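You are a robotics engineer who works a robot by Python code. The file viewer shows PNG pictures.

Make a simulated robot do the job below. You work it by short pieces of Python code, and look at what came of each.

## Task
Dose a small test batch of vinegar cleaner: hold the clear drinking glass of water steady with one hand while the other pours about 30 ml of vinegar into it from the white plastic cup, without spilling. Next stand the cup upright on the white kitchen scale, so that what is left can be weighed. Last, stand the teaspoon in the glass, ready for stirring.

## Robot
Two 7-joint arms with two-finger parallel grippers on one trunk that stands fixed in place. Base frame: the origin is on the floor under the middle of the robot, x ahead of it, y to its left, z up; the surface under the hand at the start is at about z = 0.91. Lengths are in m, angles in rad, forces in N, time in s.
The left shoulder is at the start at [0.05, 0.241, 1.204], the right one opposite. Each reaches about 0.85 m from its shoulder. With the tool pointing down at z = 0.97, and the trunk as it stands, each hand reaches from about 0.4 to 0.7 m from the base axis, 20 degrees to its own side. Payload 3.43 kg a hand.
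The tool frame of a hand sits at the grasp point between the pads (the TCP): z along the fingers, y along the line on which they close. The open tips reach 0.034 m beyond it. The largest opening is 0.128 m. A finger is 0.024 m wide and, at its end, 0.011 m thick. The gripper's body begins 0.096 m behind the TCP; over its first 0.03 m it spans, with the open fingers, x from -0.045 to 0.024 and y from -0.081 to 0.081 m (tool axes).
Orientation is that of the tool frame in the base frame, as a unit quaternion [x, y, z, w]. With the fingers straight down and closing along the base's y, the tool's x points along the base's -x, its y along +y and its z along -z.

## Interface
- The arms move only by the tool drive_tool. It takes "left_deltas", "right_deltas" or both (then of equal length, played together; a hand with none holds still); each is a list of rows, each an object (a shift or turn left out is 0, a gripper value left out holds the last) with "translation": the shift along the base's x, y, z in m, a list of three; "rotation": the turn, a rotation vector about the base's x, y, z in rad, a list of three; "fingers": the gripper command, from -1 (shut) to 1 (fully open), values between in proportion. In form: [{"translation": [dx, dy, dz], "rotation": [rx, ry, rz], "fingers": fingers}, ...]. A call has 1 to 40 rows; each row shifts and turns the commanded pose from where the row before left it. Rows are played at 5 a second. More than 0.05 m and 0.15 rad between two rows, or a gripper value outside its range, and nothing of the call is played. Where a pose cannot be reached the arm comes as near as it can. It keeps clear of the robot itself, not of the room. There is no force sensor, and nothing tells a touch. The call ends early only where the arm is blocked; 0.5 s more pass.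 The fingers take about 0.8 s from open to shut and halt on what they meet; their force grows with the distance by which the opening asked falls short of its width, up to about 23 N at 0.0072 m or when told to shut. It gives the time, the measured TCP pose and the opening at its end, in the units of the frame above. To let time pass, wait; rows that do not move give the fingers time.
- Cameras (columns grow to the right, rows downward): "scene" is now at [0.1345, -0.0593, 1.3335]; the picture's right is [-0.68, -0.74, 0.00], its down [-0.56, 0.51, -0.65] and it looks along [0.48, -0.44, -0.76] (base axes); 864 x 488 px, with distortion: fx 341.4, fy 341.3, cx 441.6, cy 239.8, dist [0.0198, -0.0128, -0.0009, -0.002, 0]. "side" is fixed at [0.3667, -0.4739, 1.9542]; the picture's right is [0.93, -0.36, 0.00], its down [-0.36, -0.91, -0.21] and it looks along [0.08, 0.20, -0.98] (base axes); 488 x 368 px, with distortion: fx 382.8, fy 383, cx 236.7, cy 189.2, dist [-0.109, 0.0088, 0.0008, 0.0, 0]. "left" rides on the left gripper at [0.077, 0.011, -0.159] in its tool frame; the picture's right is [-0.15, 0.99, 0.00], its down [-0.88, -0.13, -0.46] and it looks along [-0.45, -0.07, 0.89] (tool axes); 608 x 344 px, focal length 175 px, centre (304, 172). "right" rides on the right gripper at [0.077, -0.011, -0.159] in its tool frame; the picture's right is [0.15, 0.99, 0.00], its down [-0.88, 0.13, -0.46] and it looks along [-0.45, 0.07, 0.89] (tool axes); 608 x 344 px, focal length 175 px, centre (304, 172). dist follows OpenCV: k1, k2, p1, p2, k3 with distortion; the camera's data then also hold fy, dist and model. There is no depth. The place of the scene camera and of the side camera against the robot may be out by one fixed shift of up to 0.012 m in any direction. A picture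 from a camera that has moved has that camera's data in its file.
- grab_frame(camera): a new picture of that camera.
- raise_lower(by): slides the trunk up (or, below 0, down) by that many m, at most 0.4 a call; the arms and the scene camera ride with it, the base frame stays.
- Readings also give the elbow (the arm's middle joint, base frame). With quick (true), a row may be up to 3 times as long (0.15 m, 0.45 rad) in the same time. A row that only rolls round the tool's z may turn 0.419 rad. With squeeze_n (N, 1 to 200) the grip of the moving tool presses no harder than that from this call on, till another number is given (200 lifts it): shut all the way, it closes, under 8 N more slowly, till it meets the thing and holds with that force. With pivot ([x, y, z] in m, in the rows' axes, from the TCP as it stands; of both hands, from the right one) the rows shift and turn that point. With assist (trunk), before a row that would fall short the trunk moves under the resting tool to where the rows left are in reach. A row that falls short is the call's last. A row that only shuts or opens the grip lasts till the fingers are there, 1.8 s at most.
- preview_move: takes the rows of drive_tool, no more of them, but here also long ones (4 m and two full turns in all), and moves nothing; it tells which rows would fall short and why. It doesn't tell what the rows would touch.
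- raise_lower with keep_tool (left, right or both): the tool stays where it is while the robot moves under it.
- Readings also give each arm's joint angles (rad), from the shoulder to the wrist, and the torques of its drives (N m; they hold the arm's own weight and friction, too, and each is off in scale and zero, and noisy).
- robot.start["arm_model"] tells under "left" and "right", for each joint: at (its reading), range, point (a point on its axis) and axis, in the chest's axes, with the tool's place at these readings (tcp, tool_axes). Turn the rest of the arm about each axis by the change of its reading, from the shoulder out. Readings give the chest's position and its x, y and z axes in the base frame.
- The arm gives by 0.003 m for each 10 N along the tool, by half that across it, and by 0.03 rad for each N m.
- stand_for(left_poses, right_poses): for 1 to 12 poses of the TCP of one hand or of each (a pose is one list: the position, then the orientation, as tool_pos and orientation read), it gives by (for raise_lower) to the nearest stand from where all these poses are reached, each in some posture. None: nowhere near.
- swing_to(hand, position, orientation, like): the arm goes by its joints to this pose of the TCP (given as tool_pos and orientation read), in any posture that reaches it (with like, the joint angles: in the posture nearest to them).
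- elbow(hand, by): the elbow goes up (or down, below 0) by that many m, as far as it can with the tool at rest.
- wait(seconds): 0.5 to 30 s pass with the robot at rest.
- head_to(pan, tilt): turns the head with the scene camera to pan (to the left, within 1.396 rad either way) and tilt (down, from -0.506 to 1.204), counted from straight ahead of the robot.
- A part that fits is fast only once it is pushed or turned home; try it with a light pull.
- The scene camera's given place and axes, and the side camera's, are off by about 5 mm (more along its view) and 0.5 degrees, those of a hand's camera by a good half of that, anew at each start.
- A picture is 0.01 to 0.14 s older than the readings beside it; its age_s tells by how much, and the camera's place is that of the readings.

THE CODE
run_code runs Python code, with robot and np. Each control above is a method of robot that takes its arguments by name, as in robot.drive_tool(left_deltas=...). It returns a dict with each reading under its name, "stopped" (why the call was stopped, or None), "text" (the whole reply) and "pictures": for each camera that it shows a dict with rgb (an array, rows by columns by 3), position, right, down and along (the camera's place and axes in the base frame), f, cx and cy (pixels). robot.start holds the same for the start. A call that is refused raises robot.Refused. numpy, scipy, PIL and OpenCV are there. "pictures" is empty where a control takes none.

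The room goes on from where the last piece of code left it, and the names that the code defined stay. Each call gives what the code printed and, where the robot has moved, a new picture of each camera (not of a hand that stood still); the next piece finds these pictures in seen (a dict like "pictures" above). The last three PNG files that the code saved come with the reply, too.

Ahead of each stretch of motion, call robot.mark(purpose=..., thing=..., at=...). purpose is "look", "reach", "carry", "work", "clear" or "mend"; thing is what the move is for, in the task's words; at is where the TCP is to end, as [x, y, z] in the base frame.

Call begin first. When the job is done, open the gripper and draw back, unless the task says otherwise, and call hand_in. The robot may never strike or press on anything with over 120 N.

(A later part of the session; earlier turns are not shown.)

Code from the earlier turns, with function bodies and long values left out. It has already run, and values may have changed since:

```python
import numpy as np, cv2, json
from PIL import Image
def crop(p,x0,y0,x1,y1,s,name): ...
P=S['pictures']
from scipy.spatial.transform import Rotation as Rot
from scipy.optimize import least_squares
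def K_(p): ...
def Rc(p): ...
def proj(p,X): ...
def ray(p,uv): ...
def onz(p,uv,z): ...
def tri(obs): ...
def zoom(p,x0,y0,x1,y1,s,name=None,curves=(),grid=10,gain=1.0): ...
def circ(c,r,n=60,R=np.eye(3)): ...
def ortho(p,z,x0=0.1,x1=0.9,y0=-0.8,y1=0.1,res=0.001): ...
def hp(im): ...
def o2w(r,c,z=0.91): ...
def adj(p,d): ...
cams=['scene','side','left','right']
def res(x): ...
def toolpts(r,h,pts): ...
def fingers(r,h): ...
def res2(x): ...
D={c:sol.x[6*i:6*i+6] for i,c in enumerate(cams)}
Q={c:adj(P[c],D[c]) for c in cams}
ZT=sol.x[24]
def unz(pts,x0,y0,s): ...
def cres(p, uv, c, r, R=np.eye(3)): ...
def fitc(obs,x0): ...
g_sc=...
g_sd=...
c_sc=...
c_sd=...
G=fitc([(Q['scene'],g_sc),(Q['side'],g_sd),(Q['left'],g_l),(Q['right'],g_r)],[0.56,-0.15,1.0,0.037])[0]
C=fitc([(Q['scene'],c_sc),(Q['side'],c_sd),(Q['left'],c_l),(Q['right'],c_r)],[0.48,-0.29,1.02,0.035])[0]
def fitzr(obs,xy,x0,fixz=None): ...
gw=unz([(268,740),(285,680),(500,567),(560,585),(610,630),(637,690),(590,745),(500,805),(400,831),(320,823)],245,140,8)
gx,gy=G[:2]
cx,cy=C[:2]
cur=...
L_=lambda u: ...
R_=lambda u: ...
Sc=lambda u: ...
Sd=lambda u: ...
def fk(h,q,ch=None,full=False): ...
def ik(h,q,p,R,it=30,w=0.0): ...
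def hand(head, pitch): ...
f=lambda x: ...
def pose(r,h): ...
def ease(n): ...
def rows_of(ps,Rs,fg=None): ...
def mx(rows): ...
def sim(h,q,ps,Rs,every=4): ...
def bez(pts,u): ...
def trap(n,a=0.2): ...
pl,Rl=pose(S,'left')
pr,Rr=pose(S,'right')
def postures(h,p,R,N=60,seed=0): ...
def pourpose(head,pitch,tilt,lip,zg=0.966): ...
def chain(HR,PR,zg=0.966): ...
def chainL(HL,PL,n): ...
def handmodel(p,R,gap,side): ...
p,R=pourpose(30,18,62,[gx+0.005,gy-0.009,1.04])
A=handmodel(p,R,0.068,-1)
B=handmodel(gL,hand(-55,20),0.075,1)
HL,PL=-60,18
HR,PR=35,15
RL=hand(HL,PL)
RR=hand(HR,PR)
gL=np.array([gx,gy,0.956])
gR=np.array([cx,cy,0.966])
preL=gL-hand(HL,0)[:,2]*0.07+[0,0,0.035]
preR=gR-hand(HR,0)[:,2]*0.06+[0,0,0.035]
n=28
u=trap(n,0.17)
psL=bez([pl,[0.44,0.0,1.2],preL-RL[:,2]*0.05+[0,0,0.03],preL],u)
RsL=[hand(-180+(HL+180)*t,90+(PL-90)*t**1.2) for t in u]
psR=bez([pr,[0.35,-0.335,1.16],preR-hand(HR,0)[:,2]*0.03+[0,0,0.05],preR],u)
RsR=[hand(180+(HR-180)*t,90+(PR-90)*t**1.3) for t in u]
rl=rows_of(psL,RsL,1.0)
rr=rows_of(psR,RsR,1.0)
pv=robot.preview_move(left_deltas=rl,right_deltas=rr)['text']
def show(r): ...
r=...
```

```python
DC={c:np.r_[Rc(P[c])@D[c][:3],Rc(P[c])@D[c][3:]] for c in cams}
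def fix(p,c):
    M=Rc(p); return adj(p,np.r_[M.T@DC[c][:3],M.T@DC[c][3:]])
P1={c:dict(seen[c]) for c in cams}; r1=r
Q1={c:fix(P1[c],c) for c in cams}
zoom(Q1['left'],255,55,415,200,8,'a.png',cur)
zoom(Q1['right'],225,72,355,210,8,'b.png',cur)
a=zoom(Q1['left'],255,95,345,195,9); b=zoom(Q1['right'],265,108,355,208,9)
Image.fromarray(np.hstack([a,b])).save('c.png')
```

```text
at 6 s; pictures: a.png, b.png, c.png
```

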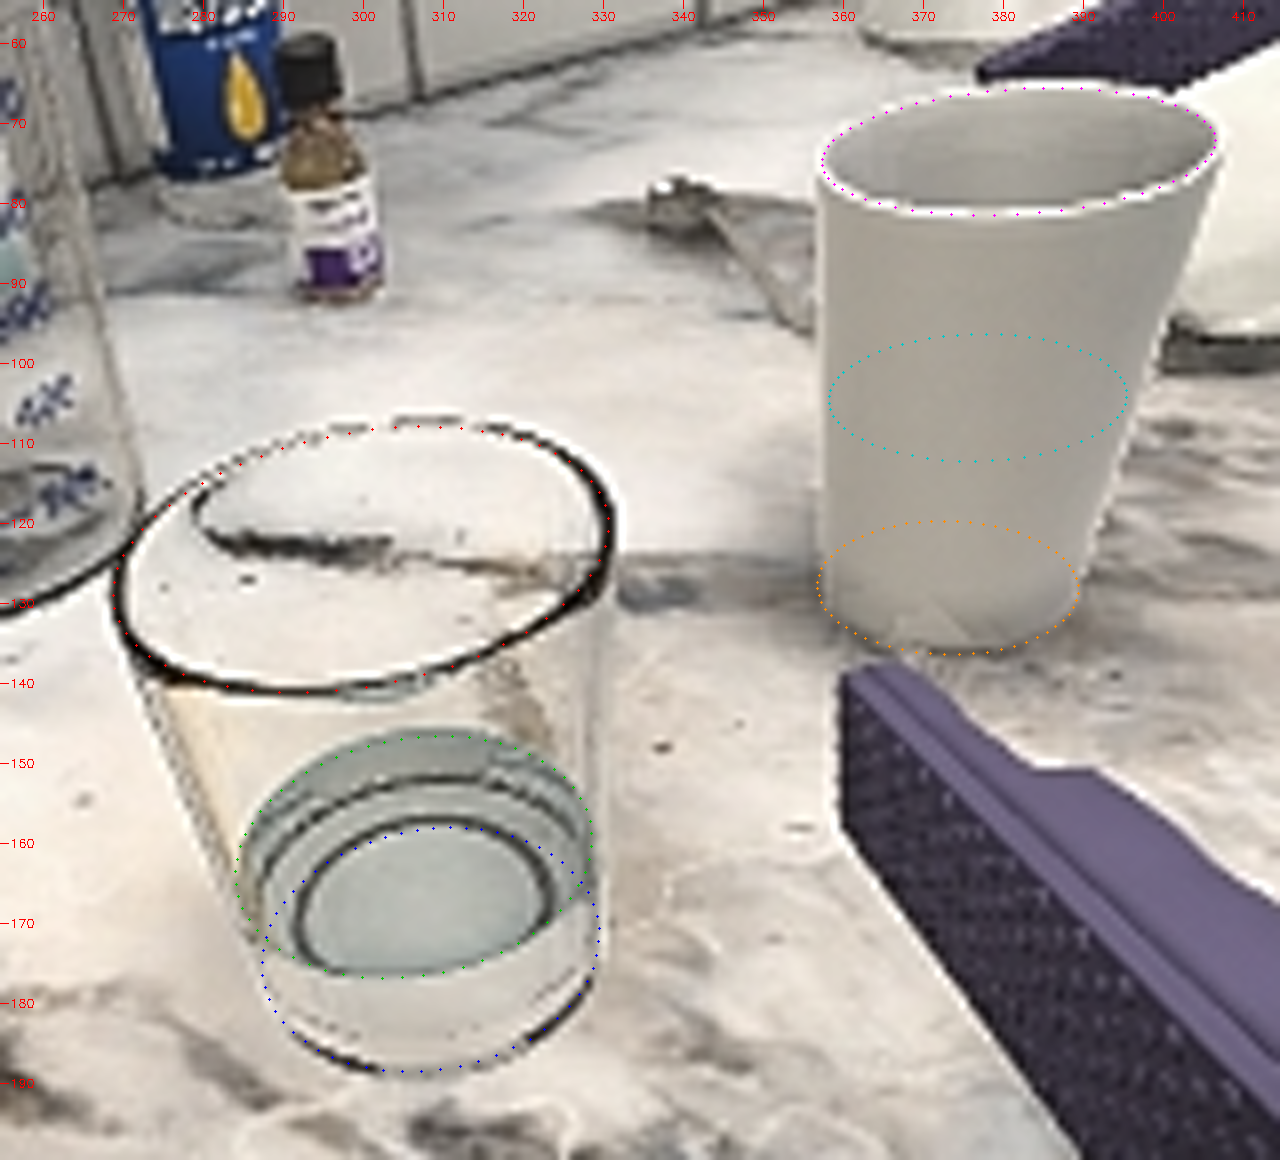

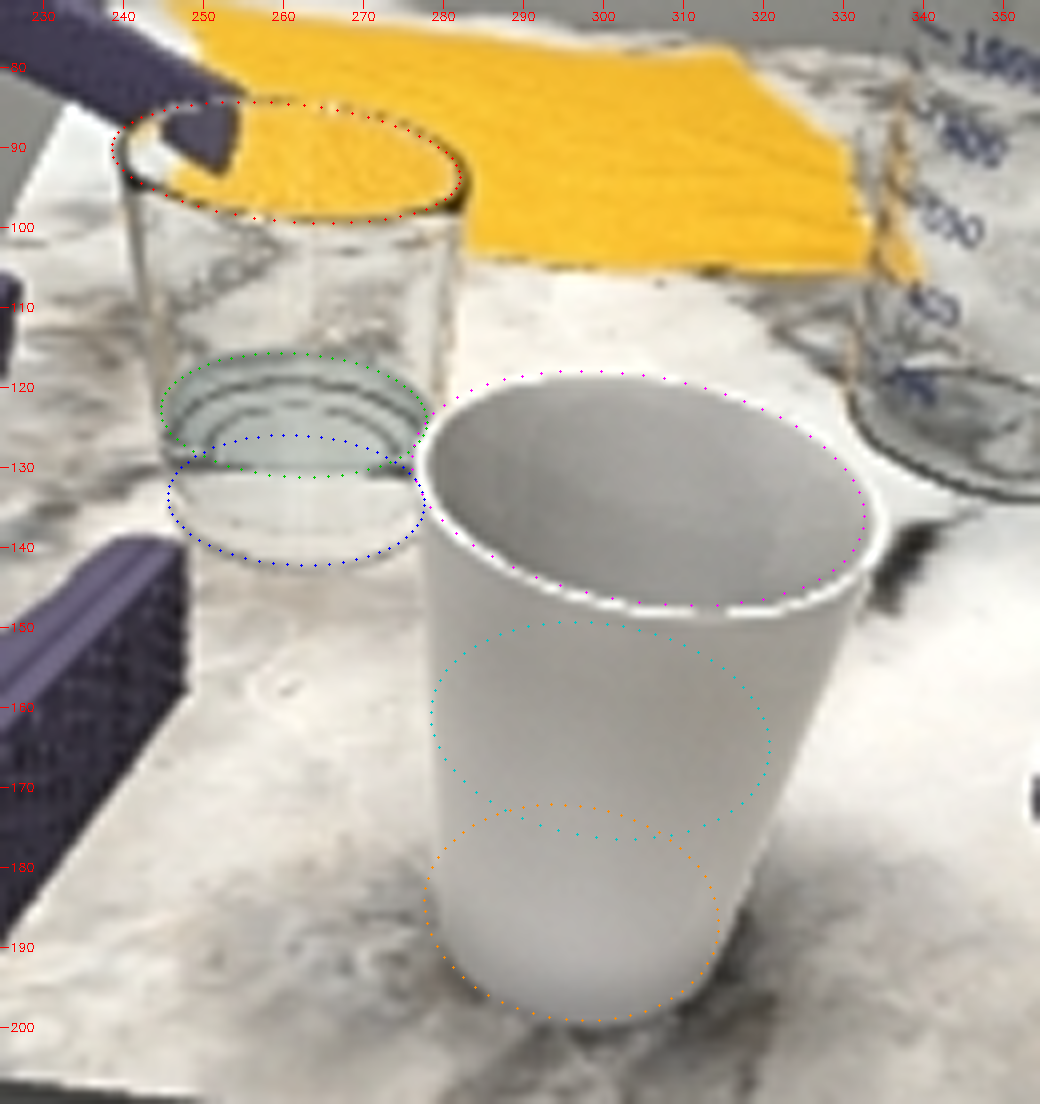

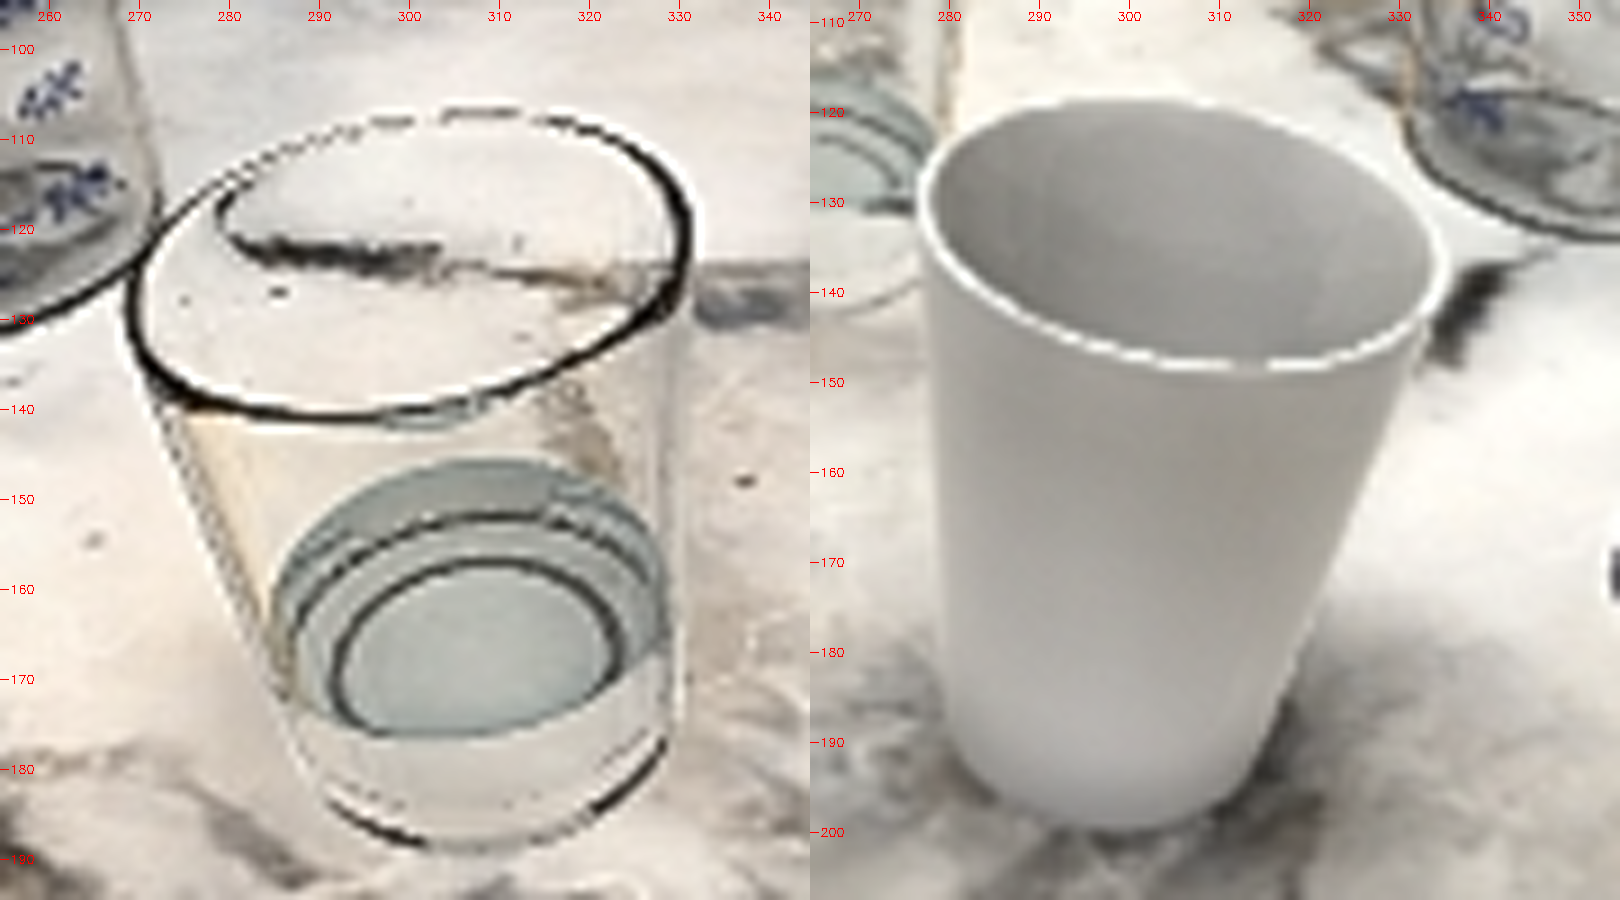

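```python
c_r1=unz(np.array([(925,195),(945,150),(1020,112),(1130,99),(1250,115),(1360,165),(1425,225),(1443,275),(1420,322),(1340,358),(1250,367),(1130,356),(1020,315),(950,255)])-[810,0],265,108,9)
g_l1=unz([(132,300),(150,248),(215,185),(330,135),(480,113),(580,127),(655,172),(684,240),(655,305),(560,365),(430,408),(310,419),(200,405),(150,365)],255,95,9)
print('cup from right',fitc([(Q1['right'],c_r1),(Q['scene'],c_sc),(Q['side'],c_sd)],C))
print('glass from left',fitc([(Q1['left'],g_l1),(Q['scene'],g_sc),(Q['side'],g_sd)],G))
a=zoom(Q1['left'],220,125,400,185,8,None,[fingers(r1,'left')]);b=zoom(Q1['right'],220,125,400,185,8,None,[fingers(r1,'right')])
Image.fromarray(np.vstack([a,b])).save('a.png')
def rest(r,HP,zg=0.966):
    p0,R0=pose(r,'right');g=np.array([cx,cy,zg])
    ps=[p0,g,g+[0.01,0.01,0.05]];Rs=[R0,RR,RR]
    for t,z in[(20,1.065),(40,1.05),(55,1.042),(65,1.04),(72,1.04),(50,1.045),(20,1.07)]:
        p,R=pourpose(HP,PR,t,[gx+0.005,gy-0.01-max(0,50-t)*0.001,z],zg);ps.append(p);Rs.append(R)
    ps+=[np.array([0.5,-0.38,1.03]),np.array([0.46,-0.556,1.01]),np.array([0.46,-0.556,0.985])];Rs+=[hand(10,PR),hand(-15,PR),hand(-15,PR)]
    return np.array(ps),Rs
for HP in(25,30,35,40,45):
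    print(HP,robot.preview_move(right_deltas=rows_of(*rest(r1,HP)))['text'])
```

```text
cup from right (array([ 0.48364185, -0.30211486,  1.00870303,  0.03589359]), np.float64(0.44))
glass from left (array([ 0.54988516, -0.14994945,  1.0010562 ,  0.03918525]), np.float64(0.39))
25 every row is in reach
30 every row is in reach
35 every row is in reach
40 every row is in reach
45 every row is in reach
at 6 s; pictures: scene, side, a.png
```

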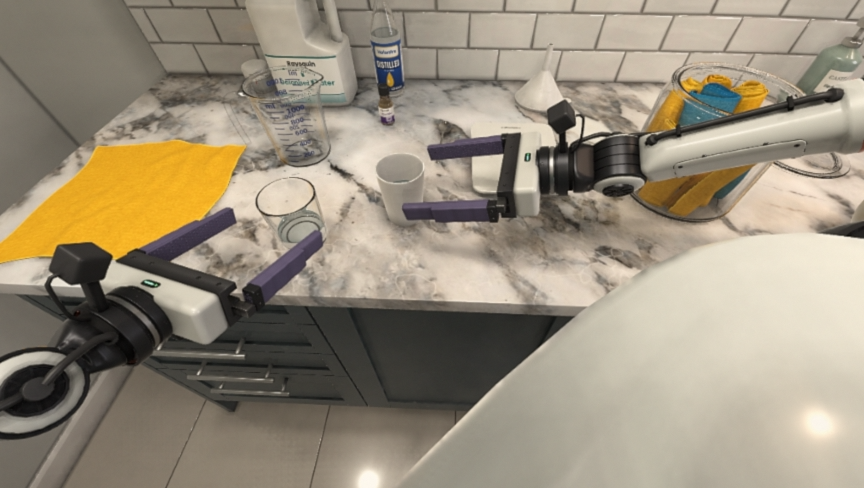

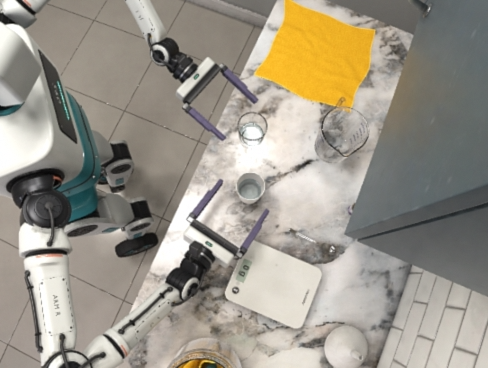

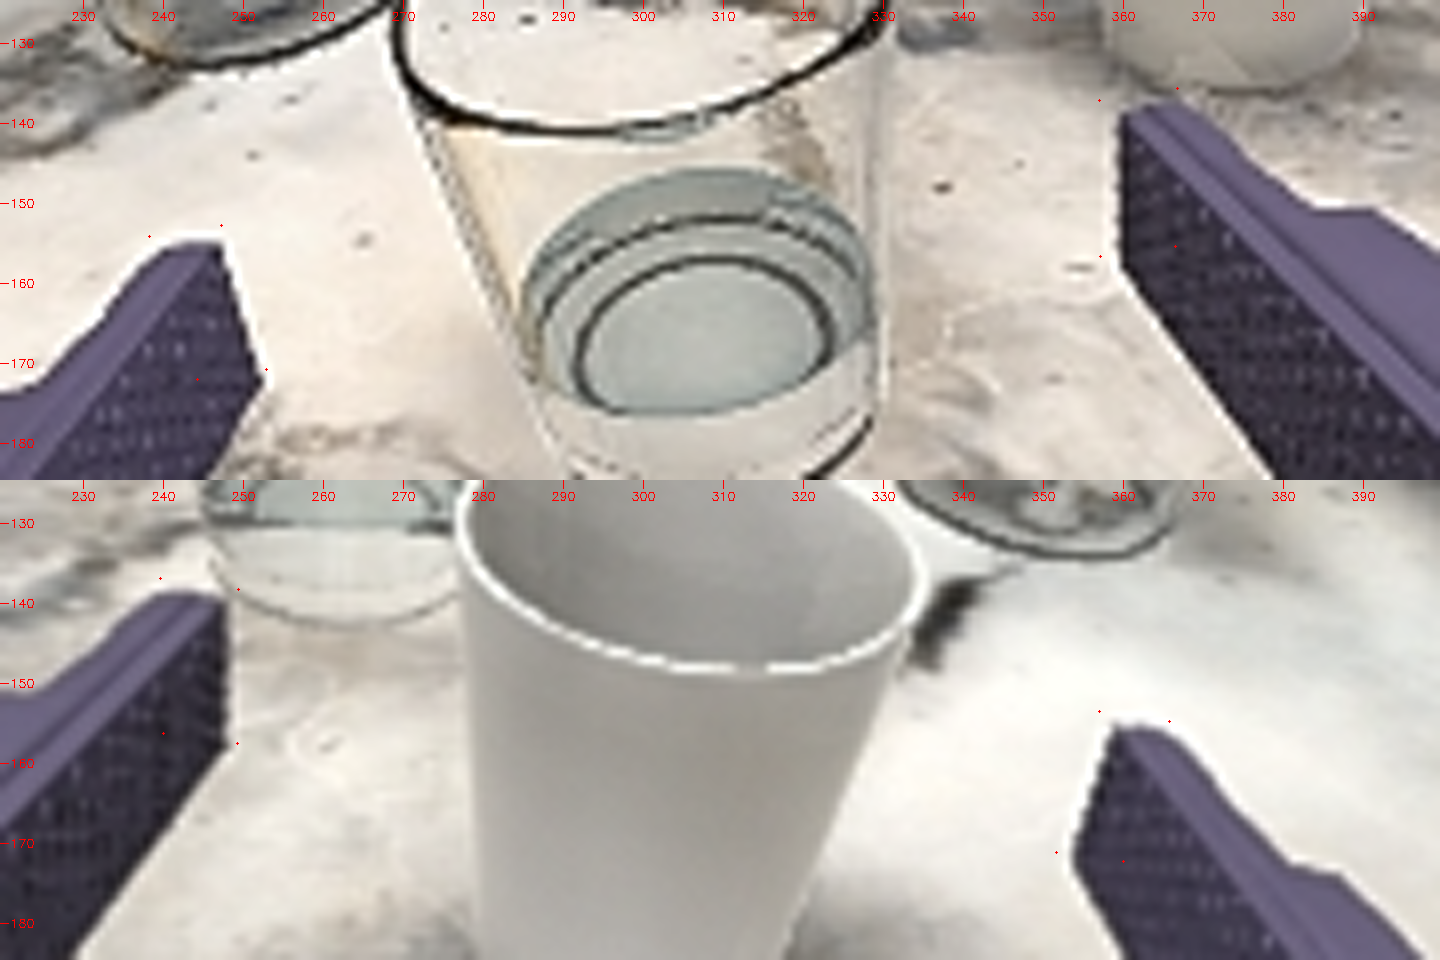

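```python
gx,gy=0.5502,-0.1498; cx,cy=0.4832,-0.3017
ZG=0.961
gL=np.array([gx,gy,0.957]); gR=np.array([cx,cy,ZG])
p0,R0=pose(r1,'left');p1,R1=pose(r1,'right')
def slerp(Ra,Rb,u):
    v=Rot.from_matrix(Rb@Ra.T).as_rotvec();return [Rot.from_rotvec(v*t).as_matrix()@Ra for t in u]
u=ease(8)
psL=bez([p0,gL-RL[:,2]*0.03,gL],u);psR=bez([p1,gR-RR[:,2]*0.025,gR],u)
fg=np.r_[1,1,1,1,np.linspace(0.95,0.55,5)]
rl=rows_of(psL,slerp(R0,RL,u),fg);rr=rows_of(psR,slerp(R1,RR,u),fg-0.08*(fg<0.9))
rl+=[{'fingers':0.4},{'fingers':-1.0}];rr+=[{'fingers':0.3},{'fingers':-1.0}]
robot.mark(purpose='reach',thing='clear drinking glass (left hand) and white plastic cup (right hand)',at=[float(v) for v in gR])
r2=robot.drive_tool(left_deltas=rl,right_deltas=rr,squeeze_n=11);show(r2);print(gL,gR)
```

```text
t 10.8 stopped None chest [0.0005, 0.0001, 1.2021]
left [0.5496, -0.1515, 0.9572] [0.702, -0.401, 0.509, 0.295] gap 0.0763 q [1.62, 0.161, -2.21, 1.531, -0.74, -0.4, -0.606] elb [0.36, 0.2725, 1.2032]
right [0.4837, -0.301, 0.9611] [0.755, 0.239, 0.582, -0.184] gap 0.0667 q [1.028, 1.543, -1.66, 2.012, 1.082, 0.3, -2.991] elb [0.0731, -0.5502, 1.1844]
[ 0.5502 -0.1498  0.957 ] [ 0.4832 -0.3017  0.961 ]
at 11 s; pictures: scene, right, left, side
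```

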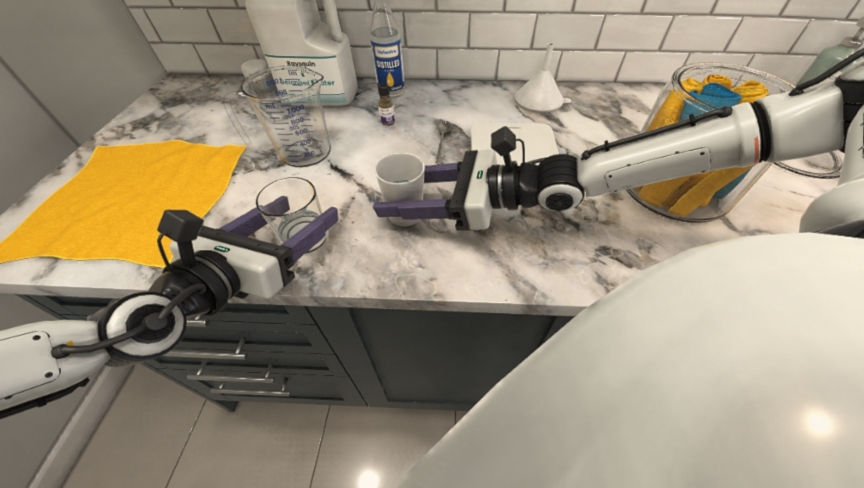

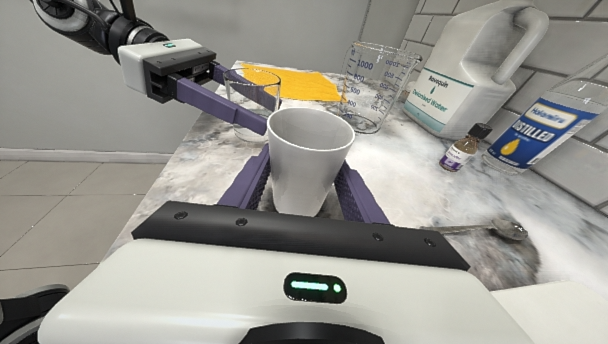

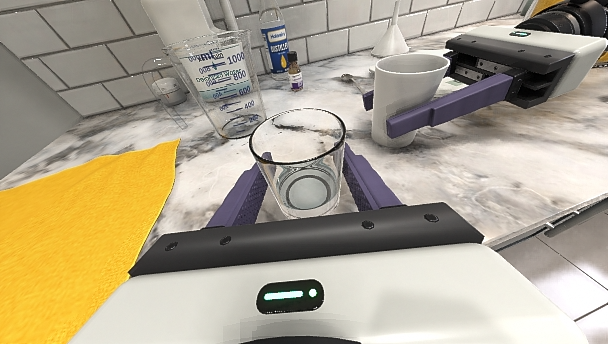

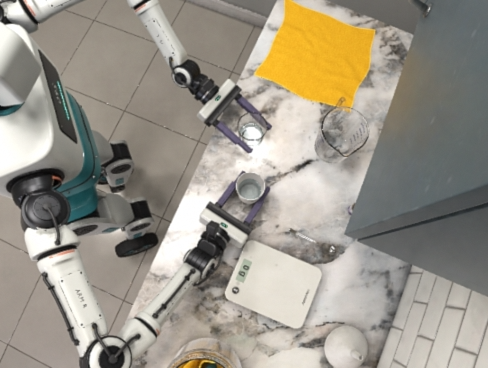

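```python
Q2={c:fix(dict(seen[c]),c) for c in cams}
zoom(Q2['left'],240,100,360,228,9,'a.png')
zoom(Q2['right'],250,95,370,225,8,'b.png',cur[3:])
zoom(Q2['side'],228,164,276,212,20,'c.png')
```

```text
at 11 s; pictures: a.png, b.png, c.png
```

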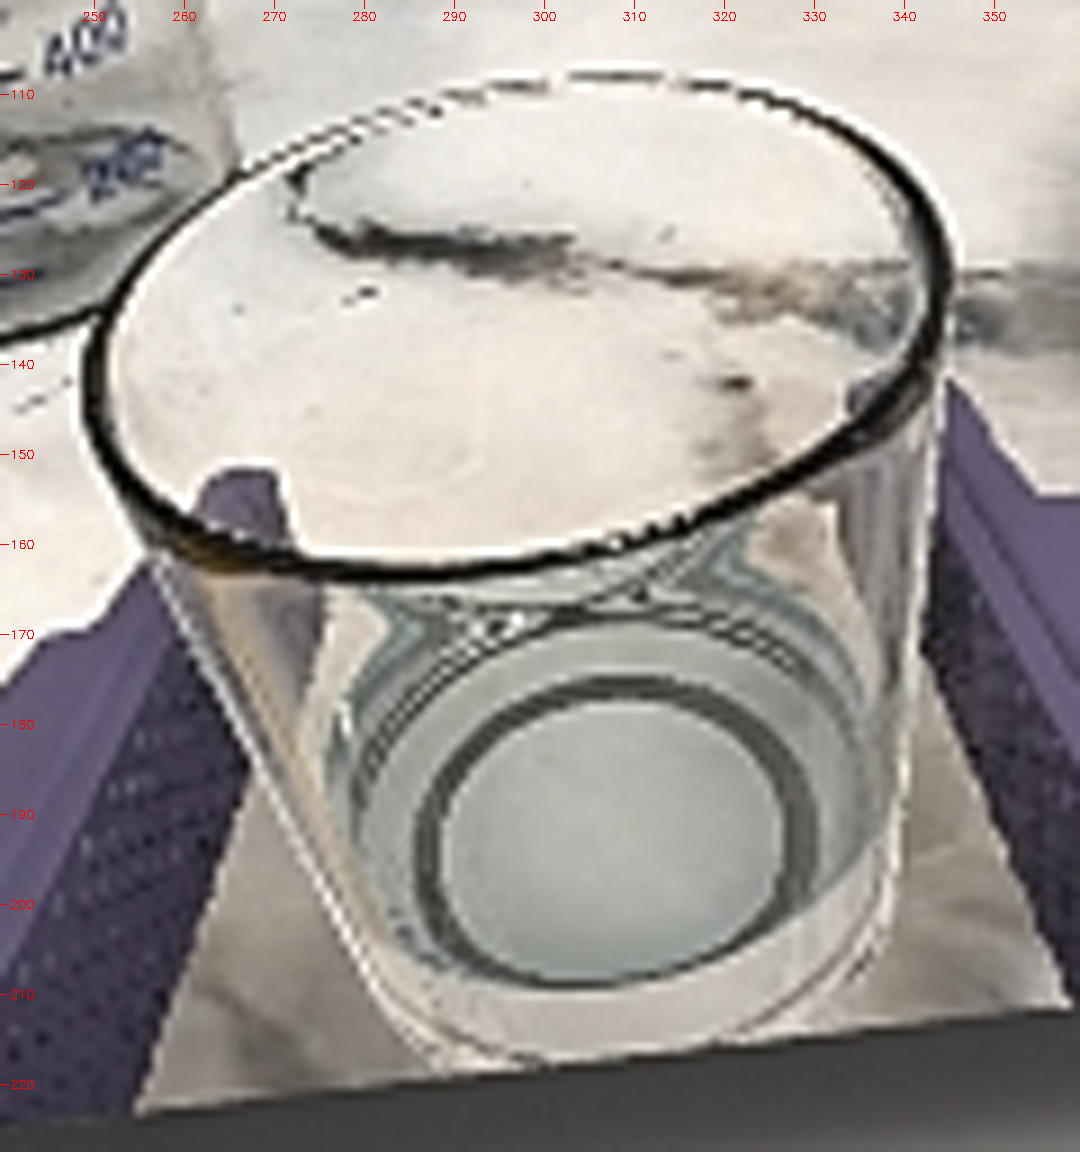

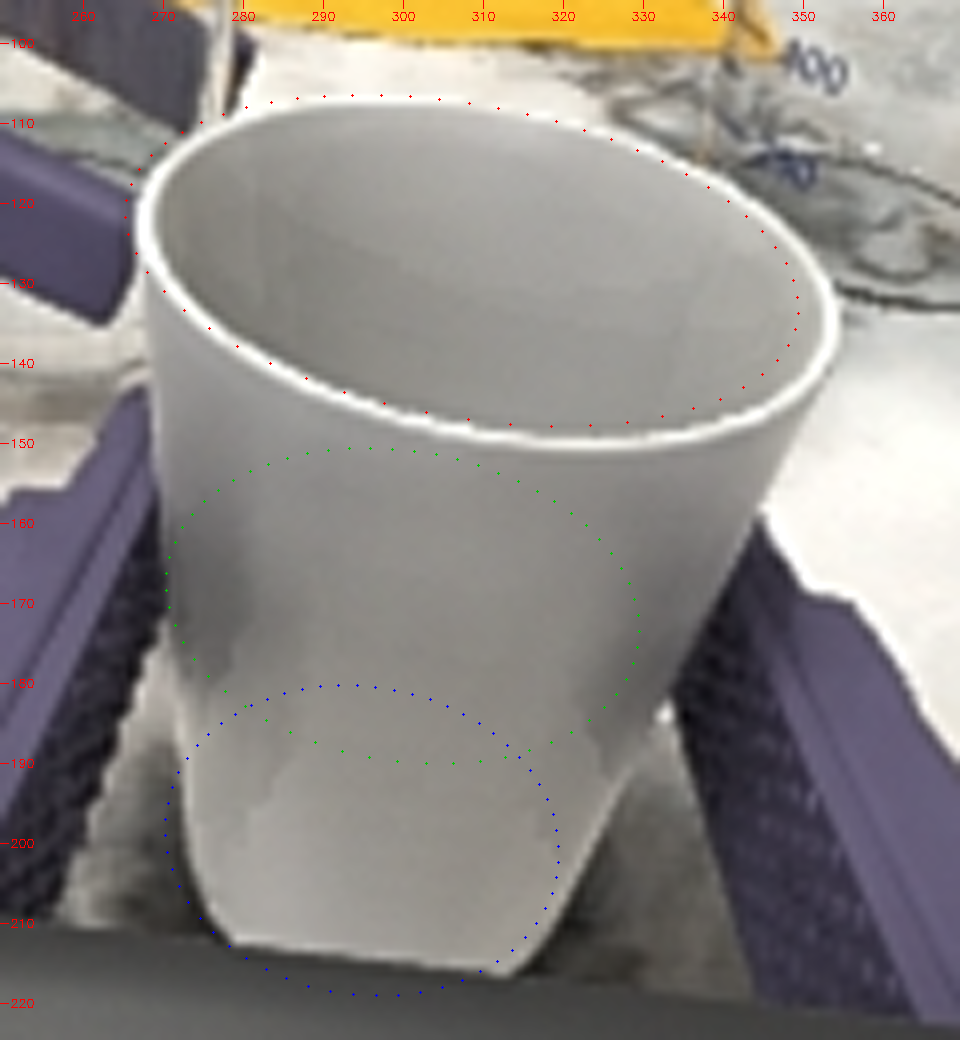

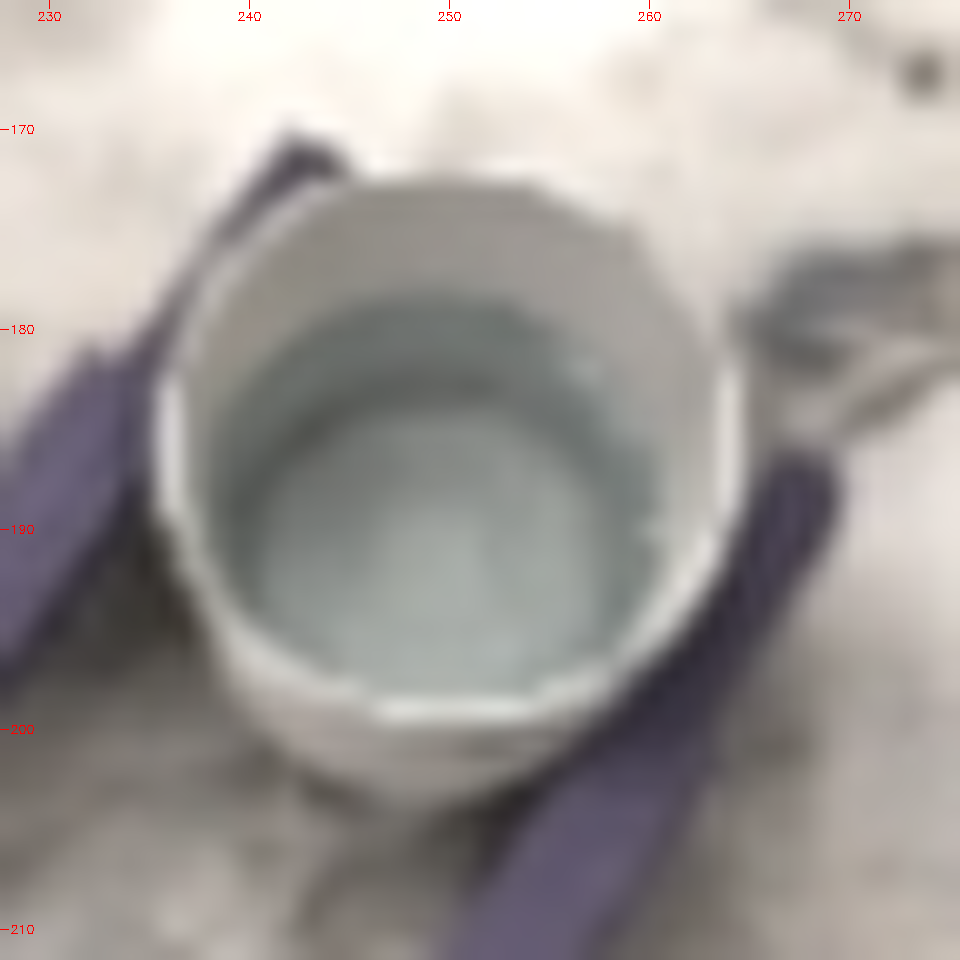

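```python
g_l2=unz([(93,385),(120,305),(200,205),(330,135),(480,92),(620,76),(760,95),(870,160),(940,280),(915,375),(830,450),(700,518),(550,560),(400,574),(250,555),(140,490)],240,100,9)
f=lambda x:cres(Q2['left'],g_l2,[x[0],x[1],x[2]],0.0391)
s=least_squares(f,G[:3],x_scale=0.01,diff_step=1e-4);G2=s.x;print('glass rim',G2,np.round(s.fun,1))
w2=unz([(450,975),(500,987),(560,990),(620,987),(690,972),(750,945),(810,903),(860,855)],240,100,9)
for rw in(0.033,0.034,0.035):
    f=lambda x:cres(Q2['left'],w2,[G2[0],G2[1],x[0]],rw)
    s=least_squares(f,[0.937],x_scale=0.01,diff_step=1e-4);print(rw,s.x,np.round(s.fun,1))
w1=unz([(270,610),(285,570),(330,520),(400,478),(490,459),(570,474),(630,520),(663,580),(660,655),(600,692),(520,725),(430,738),(360,733),(295,700)],255,95,9)
wr=unz([(170,400),(200,372),(290,352),(370,370),(420,410),(250,473),(310,478),(370,472)],225,72,8)
print('water',fitc([(Q1['left'],w1),(Q['scene'],gw)],[gx,gy,0.937,0.034]),fitzr([(Q1['left'],w1)],G,[0.937,0.034]))
c_r2=unz([(143,220),(165,165),(240,118),(370,98),(500,107),(640,143),(760,210),(830,310),(800,385),(720,428),(600,445),(450,427),(300,377),(190,305)],250,95,8)
f=lambda x:cres(Q2['right'],c_r2,x[:3],0.036)
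s=least_squares(f,C[:3],x_scale=0.01,diff_step=1e-4);C2=s.x;print('cup rim',C2,np.round(s.fun,1))
# cup model
def cupV(theta,zf=0.914,zr=1.009,rf=0.0272,rr_=0.035,head=0):
    z=np.linspace(zf,zr,400);rad=rf+(rr_-rf)*(z-zf)/(zr-zf);t=np.radians(theta)
    # below the level through the lip: -x sin t + z cos t <= -rr sin t + zr cos t + head
    xm=np.clip((rr_*np.sin(t)-(zr-z)*np.cos(t)-head)/np.sin(t)/rad,-1,1)
    A=rad**2*(np.arccos(xm)-xm*np.sqrt(1-xm**2))
    return np.trapezoid(A,z)*1e6
V0=np.pi*0.046*(0.0272**2+0.0272*0.031+0.031**2)/3*1e6;print('V0',V0)
for t in range(48,72,2):print(t,round(cupV(t),1),round(V0-cupV(t),1),round(V0-cupV(t,head=0.002),1))
```

```text
glass rim [ 0.54766374 -0.1502314   1.00163133] [ 0.4  0.7 -0.5 -0.4 -0.5 -0.9 -0.6  1.2  0.5 -0.7 -0.1  0.1  0.1 -0.1
 -0.6  0.1]
0.033 [0.93457757] [-0.7 -0.2  0.4  0.4  0.3  0.3  0.  -1.1]
0.034 [0.93634589] [-0.6 -0.2  0.3  0.3  0.2  0.2  0.1 -0.7]
0.035 [0.93809998] [-0.4 -0.2  0.2  0.2  0.1  0.2  0.3 -0.4]
water (array([ 0.55008655, -0.15041584,  0.93677939,  0.03401423]), np.float64(0.72)) (array([0.937 , 0.0341]), array([ 0.6,  0.5,  0.2, -0.5, -0.9, -0.4,  0.9,  0.5, -1.7,  0.1,  0.6,
        0.5, -0.2, -0.4]))
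cup rim [ 0.4824552  -0.3041142   1.01034417] [-0.   0.1 -0.1 -0.1 -0.1 -0.3  0.   0.3  0.2 -0.3 -0.5 -0.   0.2  0.2]
V0 122.54917307472486
48 159.0 -36.4 -46.1
50 150.7 -28.1 -38.0
52 141.8 -19.3 -29.5
54 132.4 -9.8 -20.4
56 122.2 0.4 -10.5
58 111.3 11.3 0.1
60 100.1 22.5 11.3
62 89.0 33.6 22.5
64 78.1 44.4 33.6
66 67.7 54.9 44.4
68 57.6 64.9 54.8
70 48.1 74.4 64.8
at 11 s; pictures: none, as the robot has not moved
```

```python
pG,RG=pose(r2,'right'); pLh,RLh=pose(r2,'left')
GC=np.array([0.549,-0.1505,1.001])
hR=hand(HR,0)[:,2]; pR_=np.array([-hR[1],hR[0],0])
rimc=np.array([0.483,-0.303,1.0098])
lip_t=RG.T@(rimc+pR_*0.036-pG)       # lip in the tool frame
cup_t=(np.vstack([circ([rimc[0],rimc[1],z],0.029+0.083*(z-0.912),48) for z in np.linspace(0.911,1.010,21)])-pG)@RG
def pp(head,tilt,lip):
    hh=hand(head,0)[:,2]
    R=Rot.from_rotvec(-hh*np.radians(tilt)).as_matrix()@Rot.from_rotvec([0,0,np.radians(head-HR)]).as_matrix()@RG
    return np.array(lip)-R@lip_t,R
def fing(gap):
    pts=[]
    for s in(-1,1):
        for z in np.linspace(-0.096,0.034,40):
            th=0.011+0.003*(0.034-z)/0.04 if z>-0.004 else 0.022
            for x in(-.013,0,.013):
                for y in(gap/2,gap/2+th/2,gap/2+th): pts.append([x,s*y,z])
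    return np.array(pts)
glassP=np.vstack([circ([GC[0],GC[1],z],0.04-(1.002-z)*0.05,90) for z in(1.002,0.99,0.975)])
LH=np.vstack([handmodel(pLh,RLh,0.076,1),pLh+fing(0.076)@RLh.T])
from scipy.spatial import cKDTree
tg,tl=cKDTree(glassP),cKDTree(LH)
def clear(p,R):
    cupw=p+cup_t@R.T; hw=np.vstack([p+fing(0.067)@R.T,handmodel(p,R,0.067,-1)])
    return np.round([tg.query(cupw)[0].min(),tg.query(hw)[0].min(),tl.query(np.vstack([cupw,hw]))[0].min(),cupw[:,2].min()-ZT,hw[:,2].min()-ZT],3)
HP=33
hP=hand(HP,0)[:,2]; pP=np.array([-hP[1],hP[0],0])
for zl in(1.03,1.035,1.04,1.045):
    for t in(45,52,58,64):
        print(zl,t,clear(*pp(HP,t,np.r_[(GC-pP*0.010)[:2],zl])))
```

```text
1.03 45 [0.002 0.001 0.017 0.055 0.036]
1.03 52 [0.006 0.001 0.022 0.065 0.039]
1.03 58 [0.01  0.002 0.027 0.073 0.041]
1.03 64 [0.014 0.001 0.028 0.083 0.045]
1.035 45 [0.005 0.001 0.022 0.06  0.041]
1.035 52 [0.01  0.001 0.027 0.07  0.044]
1.035 58 [0.015 0.002 0.03  0.078 0.046]
1.035 64 [0.019 0.003 0.03  0.088 0.05 ]
1.04 45 [0.009 0.001 0.027 0.065 0.046]
1.04 52 [0.014 0.002 0.032 0.075 0.049]
1.04 58 [0.019 0.003 0.033 0.083 0.051]
1.04 64 [0.024 0.003 0.032 0.093 0.055]
1.045 45 [0.012 0.001 0.032 0.07  0.051]
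1.045 52 [0.018 0.001 0.036 0.08  0.054]
1.045 58 [0.024 0.001 0.036 0.088 0.056]
1.045 64 [0.028 0.005 0.036 0.098 0.06 ]
at 11 s; pictures: none, as the robot has not moved
```

```python
lip_t=RG.T@(rimc+hR*0.036-pG)
def pp(head,tilt,lip):
    hh=hand(head,0)[:,2];ax=np.array([-hh[1],hh[0],0])
    R=Rot.from_rotvec(ax*np.radians(tilt)).as_matrix()@Rot.from_rotvec([0,0,np.radians(head-HR)]).as_matrix()@RG
    return np.array(lip)-R@lip_t,R
HP=52
hP=hand(HP,0)[:,2]
for zl in(1.025,1.03,1.035):
    for t in(45,52,58,64):
        print(zl,t,clear(*pp(HP,t,np.r_[(GC-hP*0.010)[:2],zl])))
lip0=pG+RG@lip_t; lipP=np.r_[(GC-hP*0.010)[:2],1.032]
n=24;u=trap(n,0.3)
lips=bez([lip0,lip0+[0,0,0.07],lipP-hP*0.05+[0,0,0.03],lipP],u)
sm=lambda t:t*t*(3-2*t)
tilt=50*np.clip((u-0.08)/0.92,0,1)**1.25; hd=HR+(HP-HR)*sm(np.clip(u/0.9,0,1))
PS=[pp(a,b,c) for a,b,c in zip(hd,tilt,lips)]
ps=np.array([a for a,b in PS]);Rs=[b for a,b in PS]
for i in range(0,n+1,2):print(i,round(tilt[i],1),np.round(lips[i],3),clear(ps[i],Rs[i]))
q=sim('right',r2['right_joint angles'],ps,Rs,3)
rr=rows_of(ps,Rs);print(mx(rr))
ex=[pp(HP,t,lipP) for t in(56,62,68,50)]
print(robot.preview_move(right_deltas=rows_of(np.array(list(ps)+[a for a,b in ex]),Rs+[b for a,b in ex]))['text'])
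```

```text
1.025 45 [0.002 0.012 0.008 0.05  0.069]
1.025 52 [0.003 0.016 0.015 0.06  0.075]
1.025 58 [0.006 0.017 0.019 0.068 0.082]
1.025 64 [0.01  0.019 0.023 0.078 0.088]
1.03 45 [0.002 0.013 0.012 0.055 0.074]
1.03 52 [0.006 0.015 0.019 0.065 0.08 ]
1.03 58 [0.01  0.017 0.023 0.073 0.087]
1.03 64 [0.014 0.02  0.028 0.083 0.093]
1.035 45 [0.005 0.012 0.016 0.06  0.079]
1.035 52 [0.01  0.015 0.023 0.07  0.085]
1.035 58 [0.015 0.019 0.028 0.078 0.092]
1.035 64 [0.019 0.022 0.033 0.088 0.098]
0 0.0 [ 0.512 -0.282  1.01 ] [0.089 0.074 0.052 0.001 0.03 ]
2 0.0 [ 0.512 -0.282  1.011] [0.09  0.073 0.052 0.002 0.031]
4 0.0 [ 0.512 -0.282  1.02 ] [0.09  0.072 0.054 0.011 0.04 ]
6 1.8 [ 0.513 -0.277  1.035] [0.088 0.07  0.058 0.026 0.055]
8 6.6 [ 0.513 -0.267  1.048] [0.083 0.067 0.062 0.041 0.069]
10 12.4 [ 0.514 -0.253  1.056] [0.076 0.063 0.06  0.051 0.078]
12 18.8 [ 0.516 -0.235  1.058] [0.066 0.057 0.056 0.057 0.083]
14 25.7 [ 0.52  -0.216  1.057] [0.053 0.049 0.051 0.061 0.086]
16 32.9 [ 0.525 -0.196  1.052] [0.038 0.039 0.042 0.062 0.085]
18 40.4 [ 0.531 -0.178  1.044] [0.023 0.029 0.032 0.063 0.084]
20 46.4 [ 0.538 -0.165  1.037] [0.012 0.019 0.023 0.063 0.082]
22 49.5 [ 0.542 -0.159  1.033] [0.007 0.014 0.019 0.064 0.081]
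24 50.0 [ 0.543 -0.158  1.032] [0.007 0.014 0.019 0.064 0.08 ]
0 [ 0.484 -0.301  0.961] q [ 0.99  1.54 -1.63  2.01  1.1   0.31 -2.97] elb [ 0.08 -0.55  1.19] wr [ 0.3  -0.43  1.02] err 0.0123
3 [ 0.484 -0.301  0.966] q [ 0.93  1.55 -1.56  2.02  1.08  0.29 -2.97] elb [ 0.07 -0.55  1.19] wr [ 0.3  -0.43  1.03] err 0.0059
6 [ 0.483 -0.298  0.987] q [ 0.98  1.59 -1.52  2.06  0.86  0.2  -2.74] elb [ 0.06 -0.55  1.2 ] wr [ 0.3  -0.43  1.05] err 0.0000
9 [ 0.481 -0.286  1.01 ] q [ 0.67  1.61 -1.03  2.11 -0.74  0.18 -1.05] elb [ 0.06 -0.55  1.21] wr [ 0.32 -0.42  1.11] err 0.0000
12 [ 0.481 -0.268  1.023] q [ 0.69  1.52 -0.85  2.1  -1.3   0.51 -0.46] elb [ 0.08 -0.55  1.19] wr [ 0.34 -0.41  1.15] err 0.0000
15 [ 0.486 -0.246  1.029] q [ 0.85  1.33 -0.8   2.05 -1.49  0.92 -0.27] elb [ 0.13 -0.54  1.16] wr [ 0.38 -0.38  1.19] err 0.0000
18 [ 0.495 -0.222  1.029] q [ 1.04  1.11 -0.85  1.96 -1.61  1.27 -0.15] elb [ 0.19 -0.51  1.14] wr [ 0.41 -0.33  1.22] err 0.0000
21 [ 0.503 -0.207  1.027] q [ 1.15  0.96 -0.92  1.88 -1.68  1.45 -0.08] elb [ 0.23 -0.49  1.14] wr [ 0.44 -0.29  1.24] err 0.0000
24 [ 0.505 -0.204  1.027] q [ 1.17  0.93 -0.94  1.86 -1.69  1.49 -0.07] elb [ 0.24 -0.48  1.14] wr [ 0.44 -0.28  1.24] err 0.0000
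(np.float64(0.0091), np.float64(0.067))
every row is in reach
at 11 s; pictures: scene, side
```

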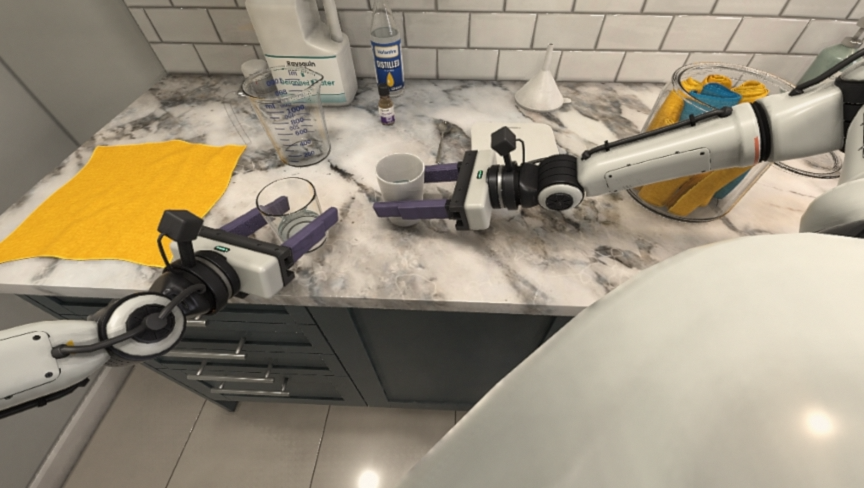

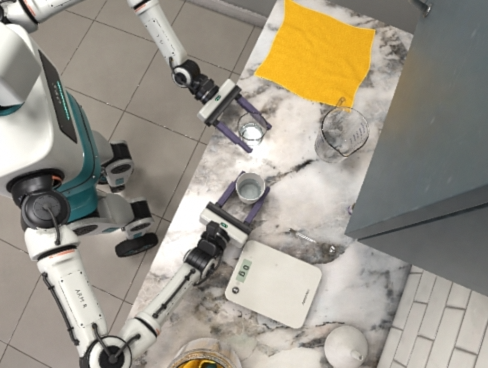

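```python
HP=55;hP=hand(HP,0)[:,2]
lipA=np.r_[(GC-hP*0.014)[:2],1.040]
n=24;u=trap(n,0.3)
lips=bez([lip0,lip0+[0,0,0.07],lipA-hP*0.05+[0,0,0.025],lipA],u)
tilt=46*np.clip((u-0.08)/0.92,0,1)**1.15; hd=HR+(HP-HR)*sm(np.clip((u-0.02)/0.55,0,1))
PS=[pp(a,b,c) for a,b,c in zip(hd,tilt,lips)]
ps=np.array([a for a,b in PS]);Rs=[b for a,b in PS]
print(np.min([clear(p,R) for p,R in PS[4:]],0))
q=sim('right',r2['right_joint angles'],ps,Rs,2)
rr=rows_of(ps,Rs);print(mx(rr))
ex=[pp(HP,t,lipA-[0,0,0.01]) for t in(56,62,68,50)]
pv=robot.preview_move(right_deltas=rows_of(np.array(list(ps)+[a for a,b in ex]),Rs+[b for a,b in ex]))['text'];print(pv)
if pv=='every row is in reach':
    robot.mark(purpose='carry',thing='white plastic cup',at=[float(v) for v in ps[-1]])
    r3=robot.drive_tool(right_deltas=rr,squeeze_n=15);show(r3);print(ps[-1],Rot.from_matrix(Rs[-1]).as_quat())
```

```text
[0.012 0.016 0.025 0.011 0.04 ]
0 [ 0.484 -0.301  0.961] q [ 0.99  1.54 -1.63  2.01  1.1   0.31 -2.97] elb [ 0.08 -0.55  1.19] wr [ 0.3  -0.43  1.02] err 0.0123
2 [ 0.484 -0.301  0.963] q [ 0.94  1.54 -1.57  2.01  1.09  0.3  -2.97] elb [ 0.07 -0.55  1.19] wr [ 0.3  -0.43  1.02] err 0.0100
4 [ 0.484 -0.3    0.972] q [ 0.94  1.56 -1.55  2.03  1.06  0.28 -2.96] elb [ 0.07 -0.55  1.19] wr [ 0.3  -0.43  1.03] err 0.0000
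6 [ 0.483 -0.299  0.988] q [ 0.98  1.58 -1.51  2.04  0.65  0.22 -2.52] elb [ 0.06 -0.55  1.2 ] wr [ 0.3  -0.44  1.06] err 0.0000
8 [ 0.483 -0.295  1.005] q [ 0.95  1.59 -1.35  2.02 -0.32  0.28 -1.53] elb [ 0.06 -0.55  1.2 ] wr [ 0.32 -0.44  1.09] err 0.0000
10 [ 0.484 -0.287  1.017] q [ 1.    1.55 -1.25  1.97 -0.74  0.48 -1.1 ] elb [ 0.08 -0.55  1.2 ] wr [ 0.35 -0.45  1.13] err 0.0000
12 [ 0.487 -0.276  1.025] q [ 1.07  1.48 -1.2   1.94 -0.96  0.66 -0.87] elb [ 0.1  -0.55  1.19] wr [ 0.37 -0.44  1.16] err 0.0000
14 [ 0.489 -0.261  1.03 ] q [ 1.16  1.41 -1.19  1.95 -1.17  0.79 -0.63] elb [ 0.12 -0.54  1.18] wr [ 0.38 -0.41  1.18] err 0.0000
16 [ 0.492 -0.244  1.032] q [ 1.24  1.32 -1.2   1.96 -1.34  0.93 -0.42] elb [ 0.14 -0.54  1.18] wr [ 0.4  -0.38  1.2 ] err 0.0000
18 [ 0.497 -0.228  1.032] q [ 1.31  1.21 -1.21  1.94 -1.44  1.08 -0.28] elb [ 0.18 -0.52  1.18] wr [ 0.41 -0.35  1.22] err 0.0000
20 [ 0.502 -0.216  1.032] q [ 1.37  1.11 -1.23  1.9  -1.5   1.19 -0.2 ] elb [ 0.2  -0.51  1.18] wr [ 0.43 -0.32  1.23] err 0.0000
22 [ 0.506 -0.21   1.031] q [ 1.39  1.06 -1.25  1.87 -1.52  1.25 -0.17] elb [ 0.22 -0.5   1.18] wr [ 0.44 -0.31  1.24] err 0.0000
24 [ 0.506 -0.209  1.031] q [ 1.4   1.05 -1.25  1.86 -1.52  1.26 -0.17] elb [ 0.22 -0.5   1.18] wr [ 0.44 -0.3   1.24] err 0.0000
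(np.float64(0.0091), np.float64(0.074))
every row is in reach
t 15.9 stopped None chest [0.0003, -0.0007, 1.1995]
left [0.5497, -0.1516, 0.9572] [0.702, -0.401, 0.509, 0.295] gap 0.0763 q [1.623, 0.161, -2.21, 1.532, -0.737, -0.401, -0.607] elb [0.36, 0.2725, 1.2032]
right [0.5059, -0.2089, 1.0309] [0.858, 0.448, 0.224, -0.117] gap 0.0719 q [1.381, 1.044, -1.215, 1.862, -1.524, 1.278, -0.169] elb [0.2209, -0.4988, 1.1739]
[ 0.50620507 -0.2094612   1.0308287 ] [ 0.85797477  0.44736474  0.22358326 -0.11728008]
at 16 s; pictures: scene, right, side
```

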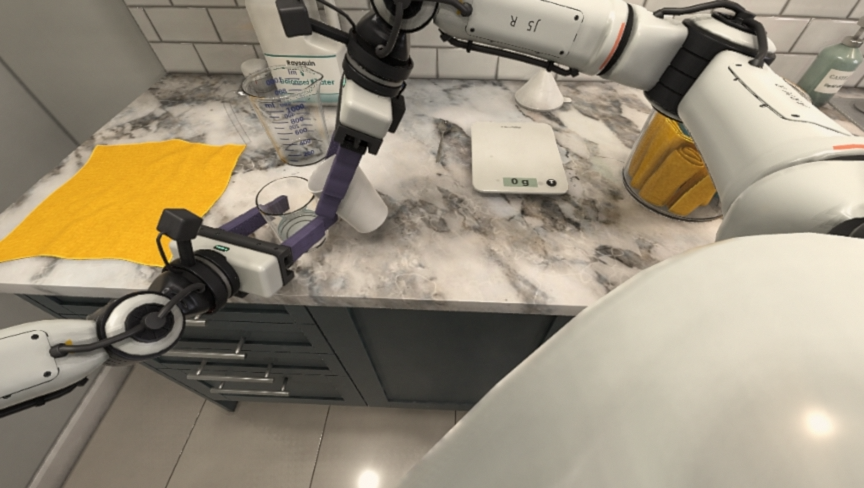

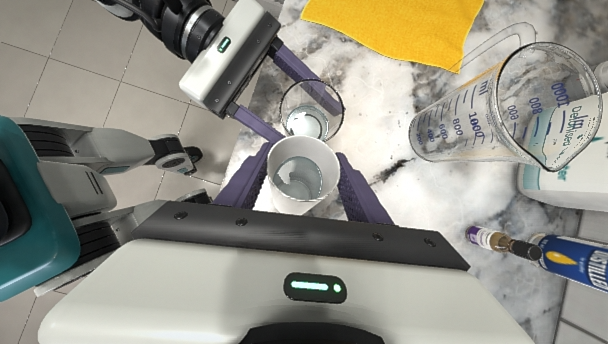

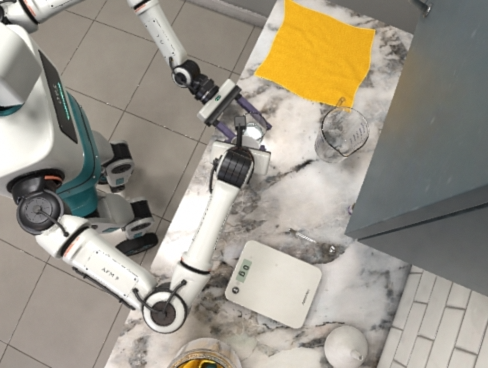

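```python
def grab(c): return fix(dict(robot.grab_frame(camera=c)['pictures'][c]),c)
Q3={c:grab(c) for c in cams}
p3,R3=pose(r3,'right')
cw=p3+cup_t@R3.T
zoom(Q3['scene'],245,110,425,260,7,'a.png',[cw[:48],cw[-48:]])
zoom(Q3['right'],240,70,380,225,7,'b.png',[cw[:48],cw[-48:]])
zoom(Q3['left'],220,0,460,225,5,'c.png',[cw[:48],cw[-48:]])
```

```text
at 16 s; pictures: a.png, b.png, c.png
```

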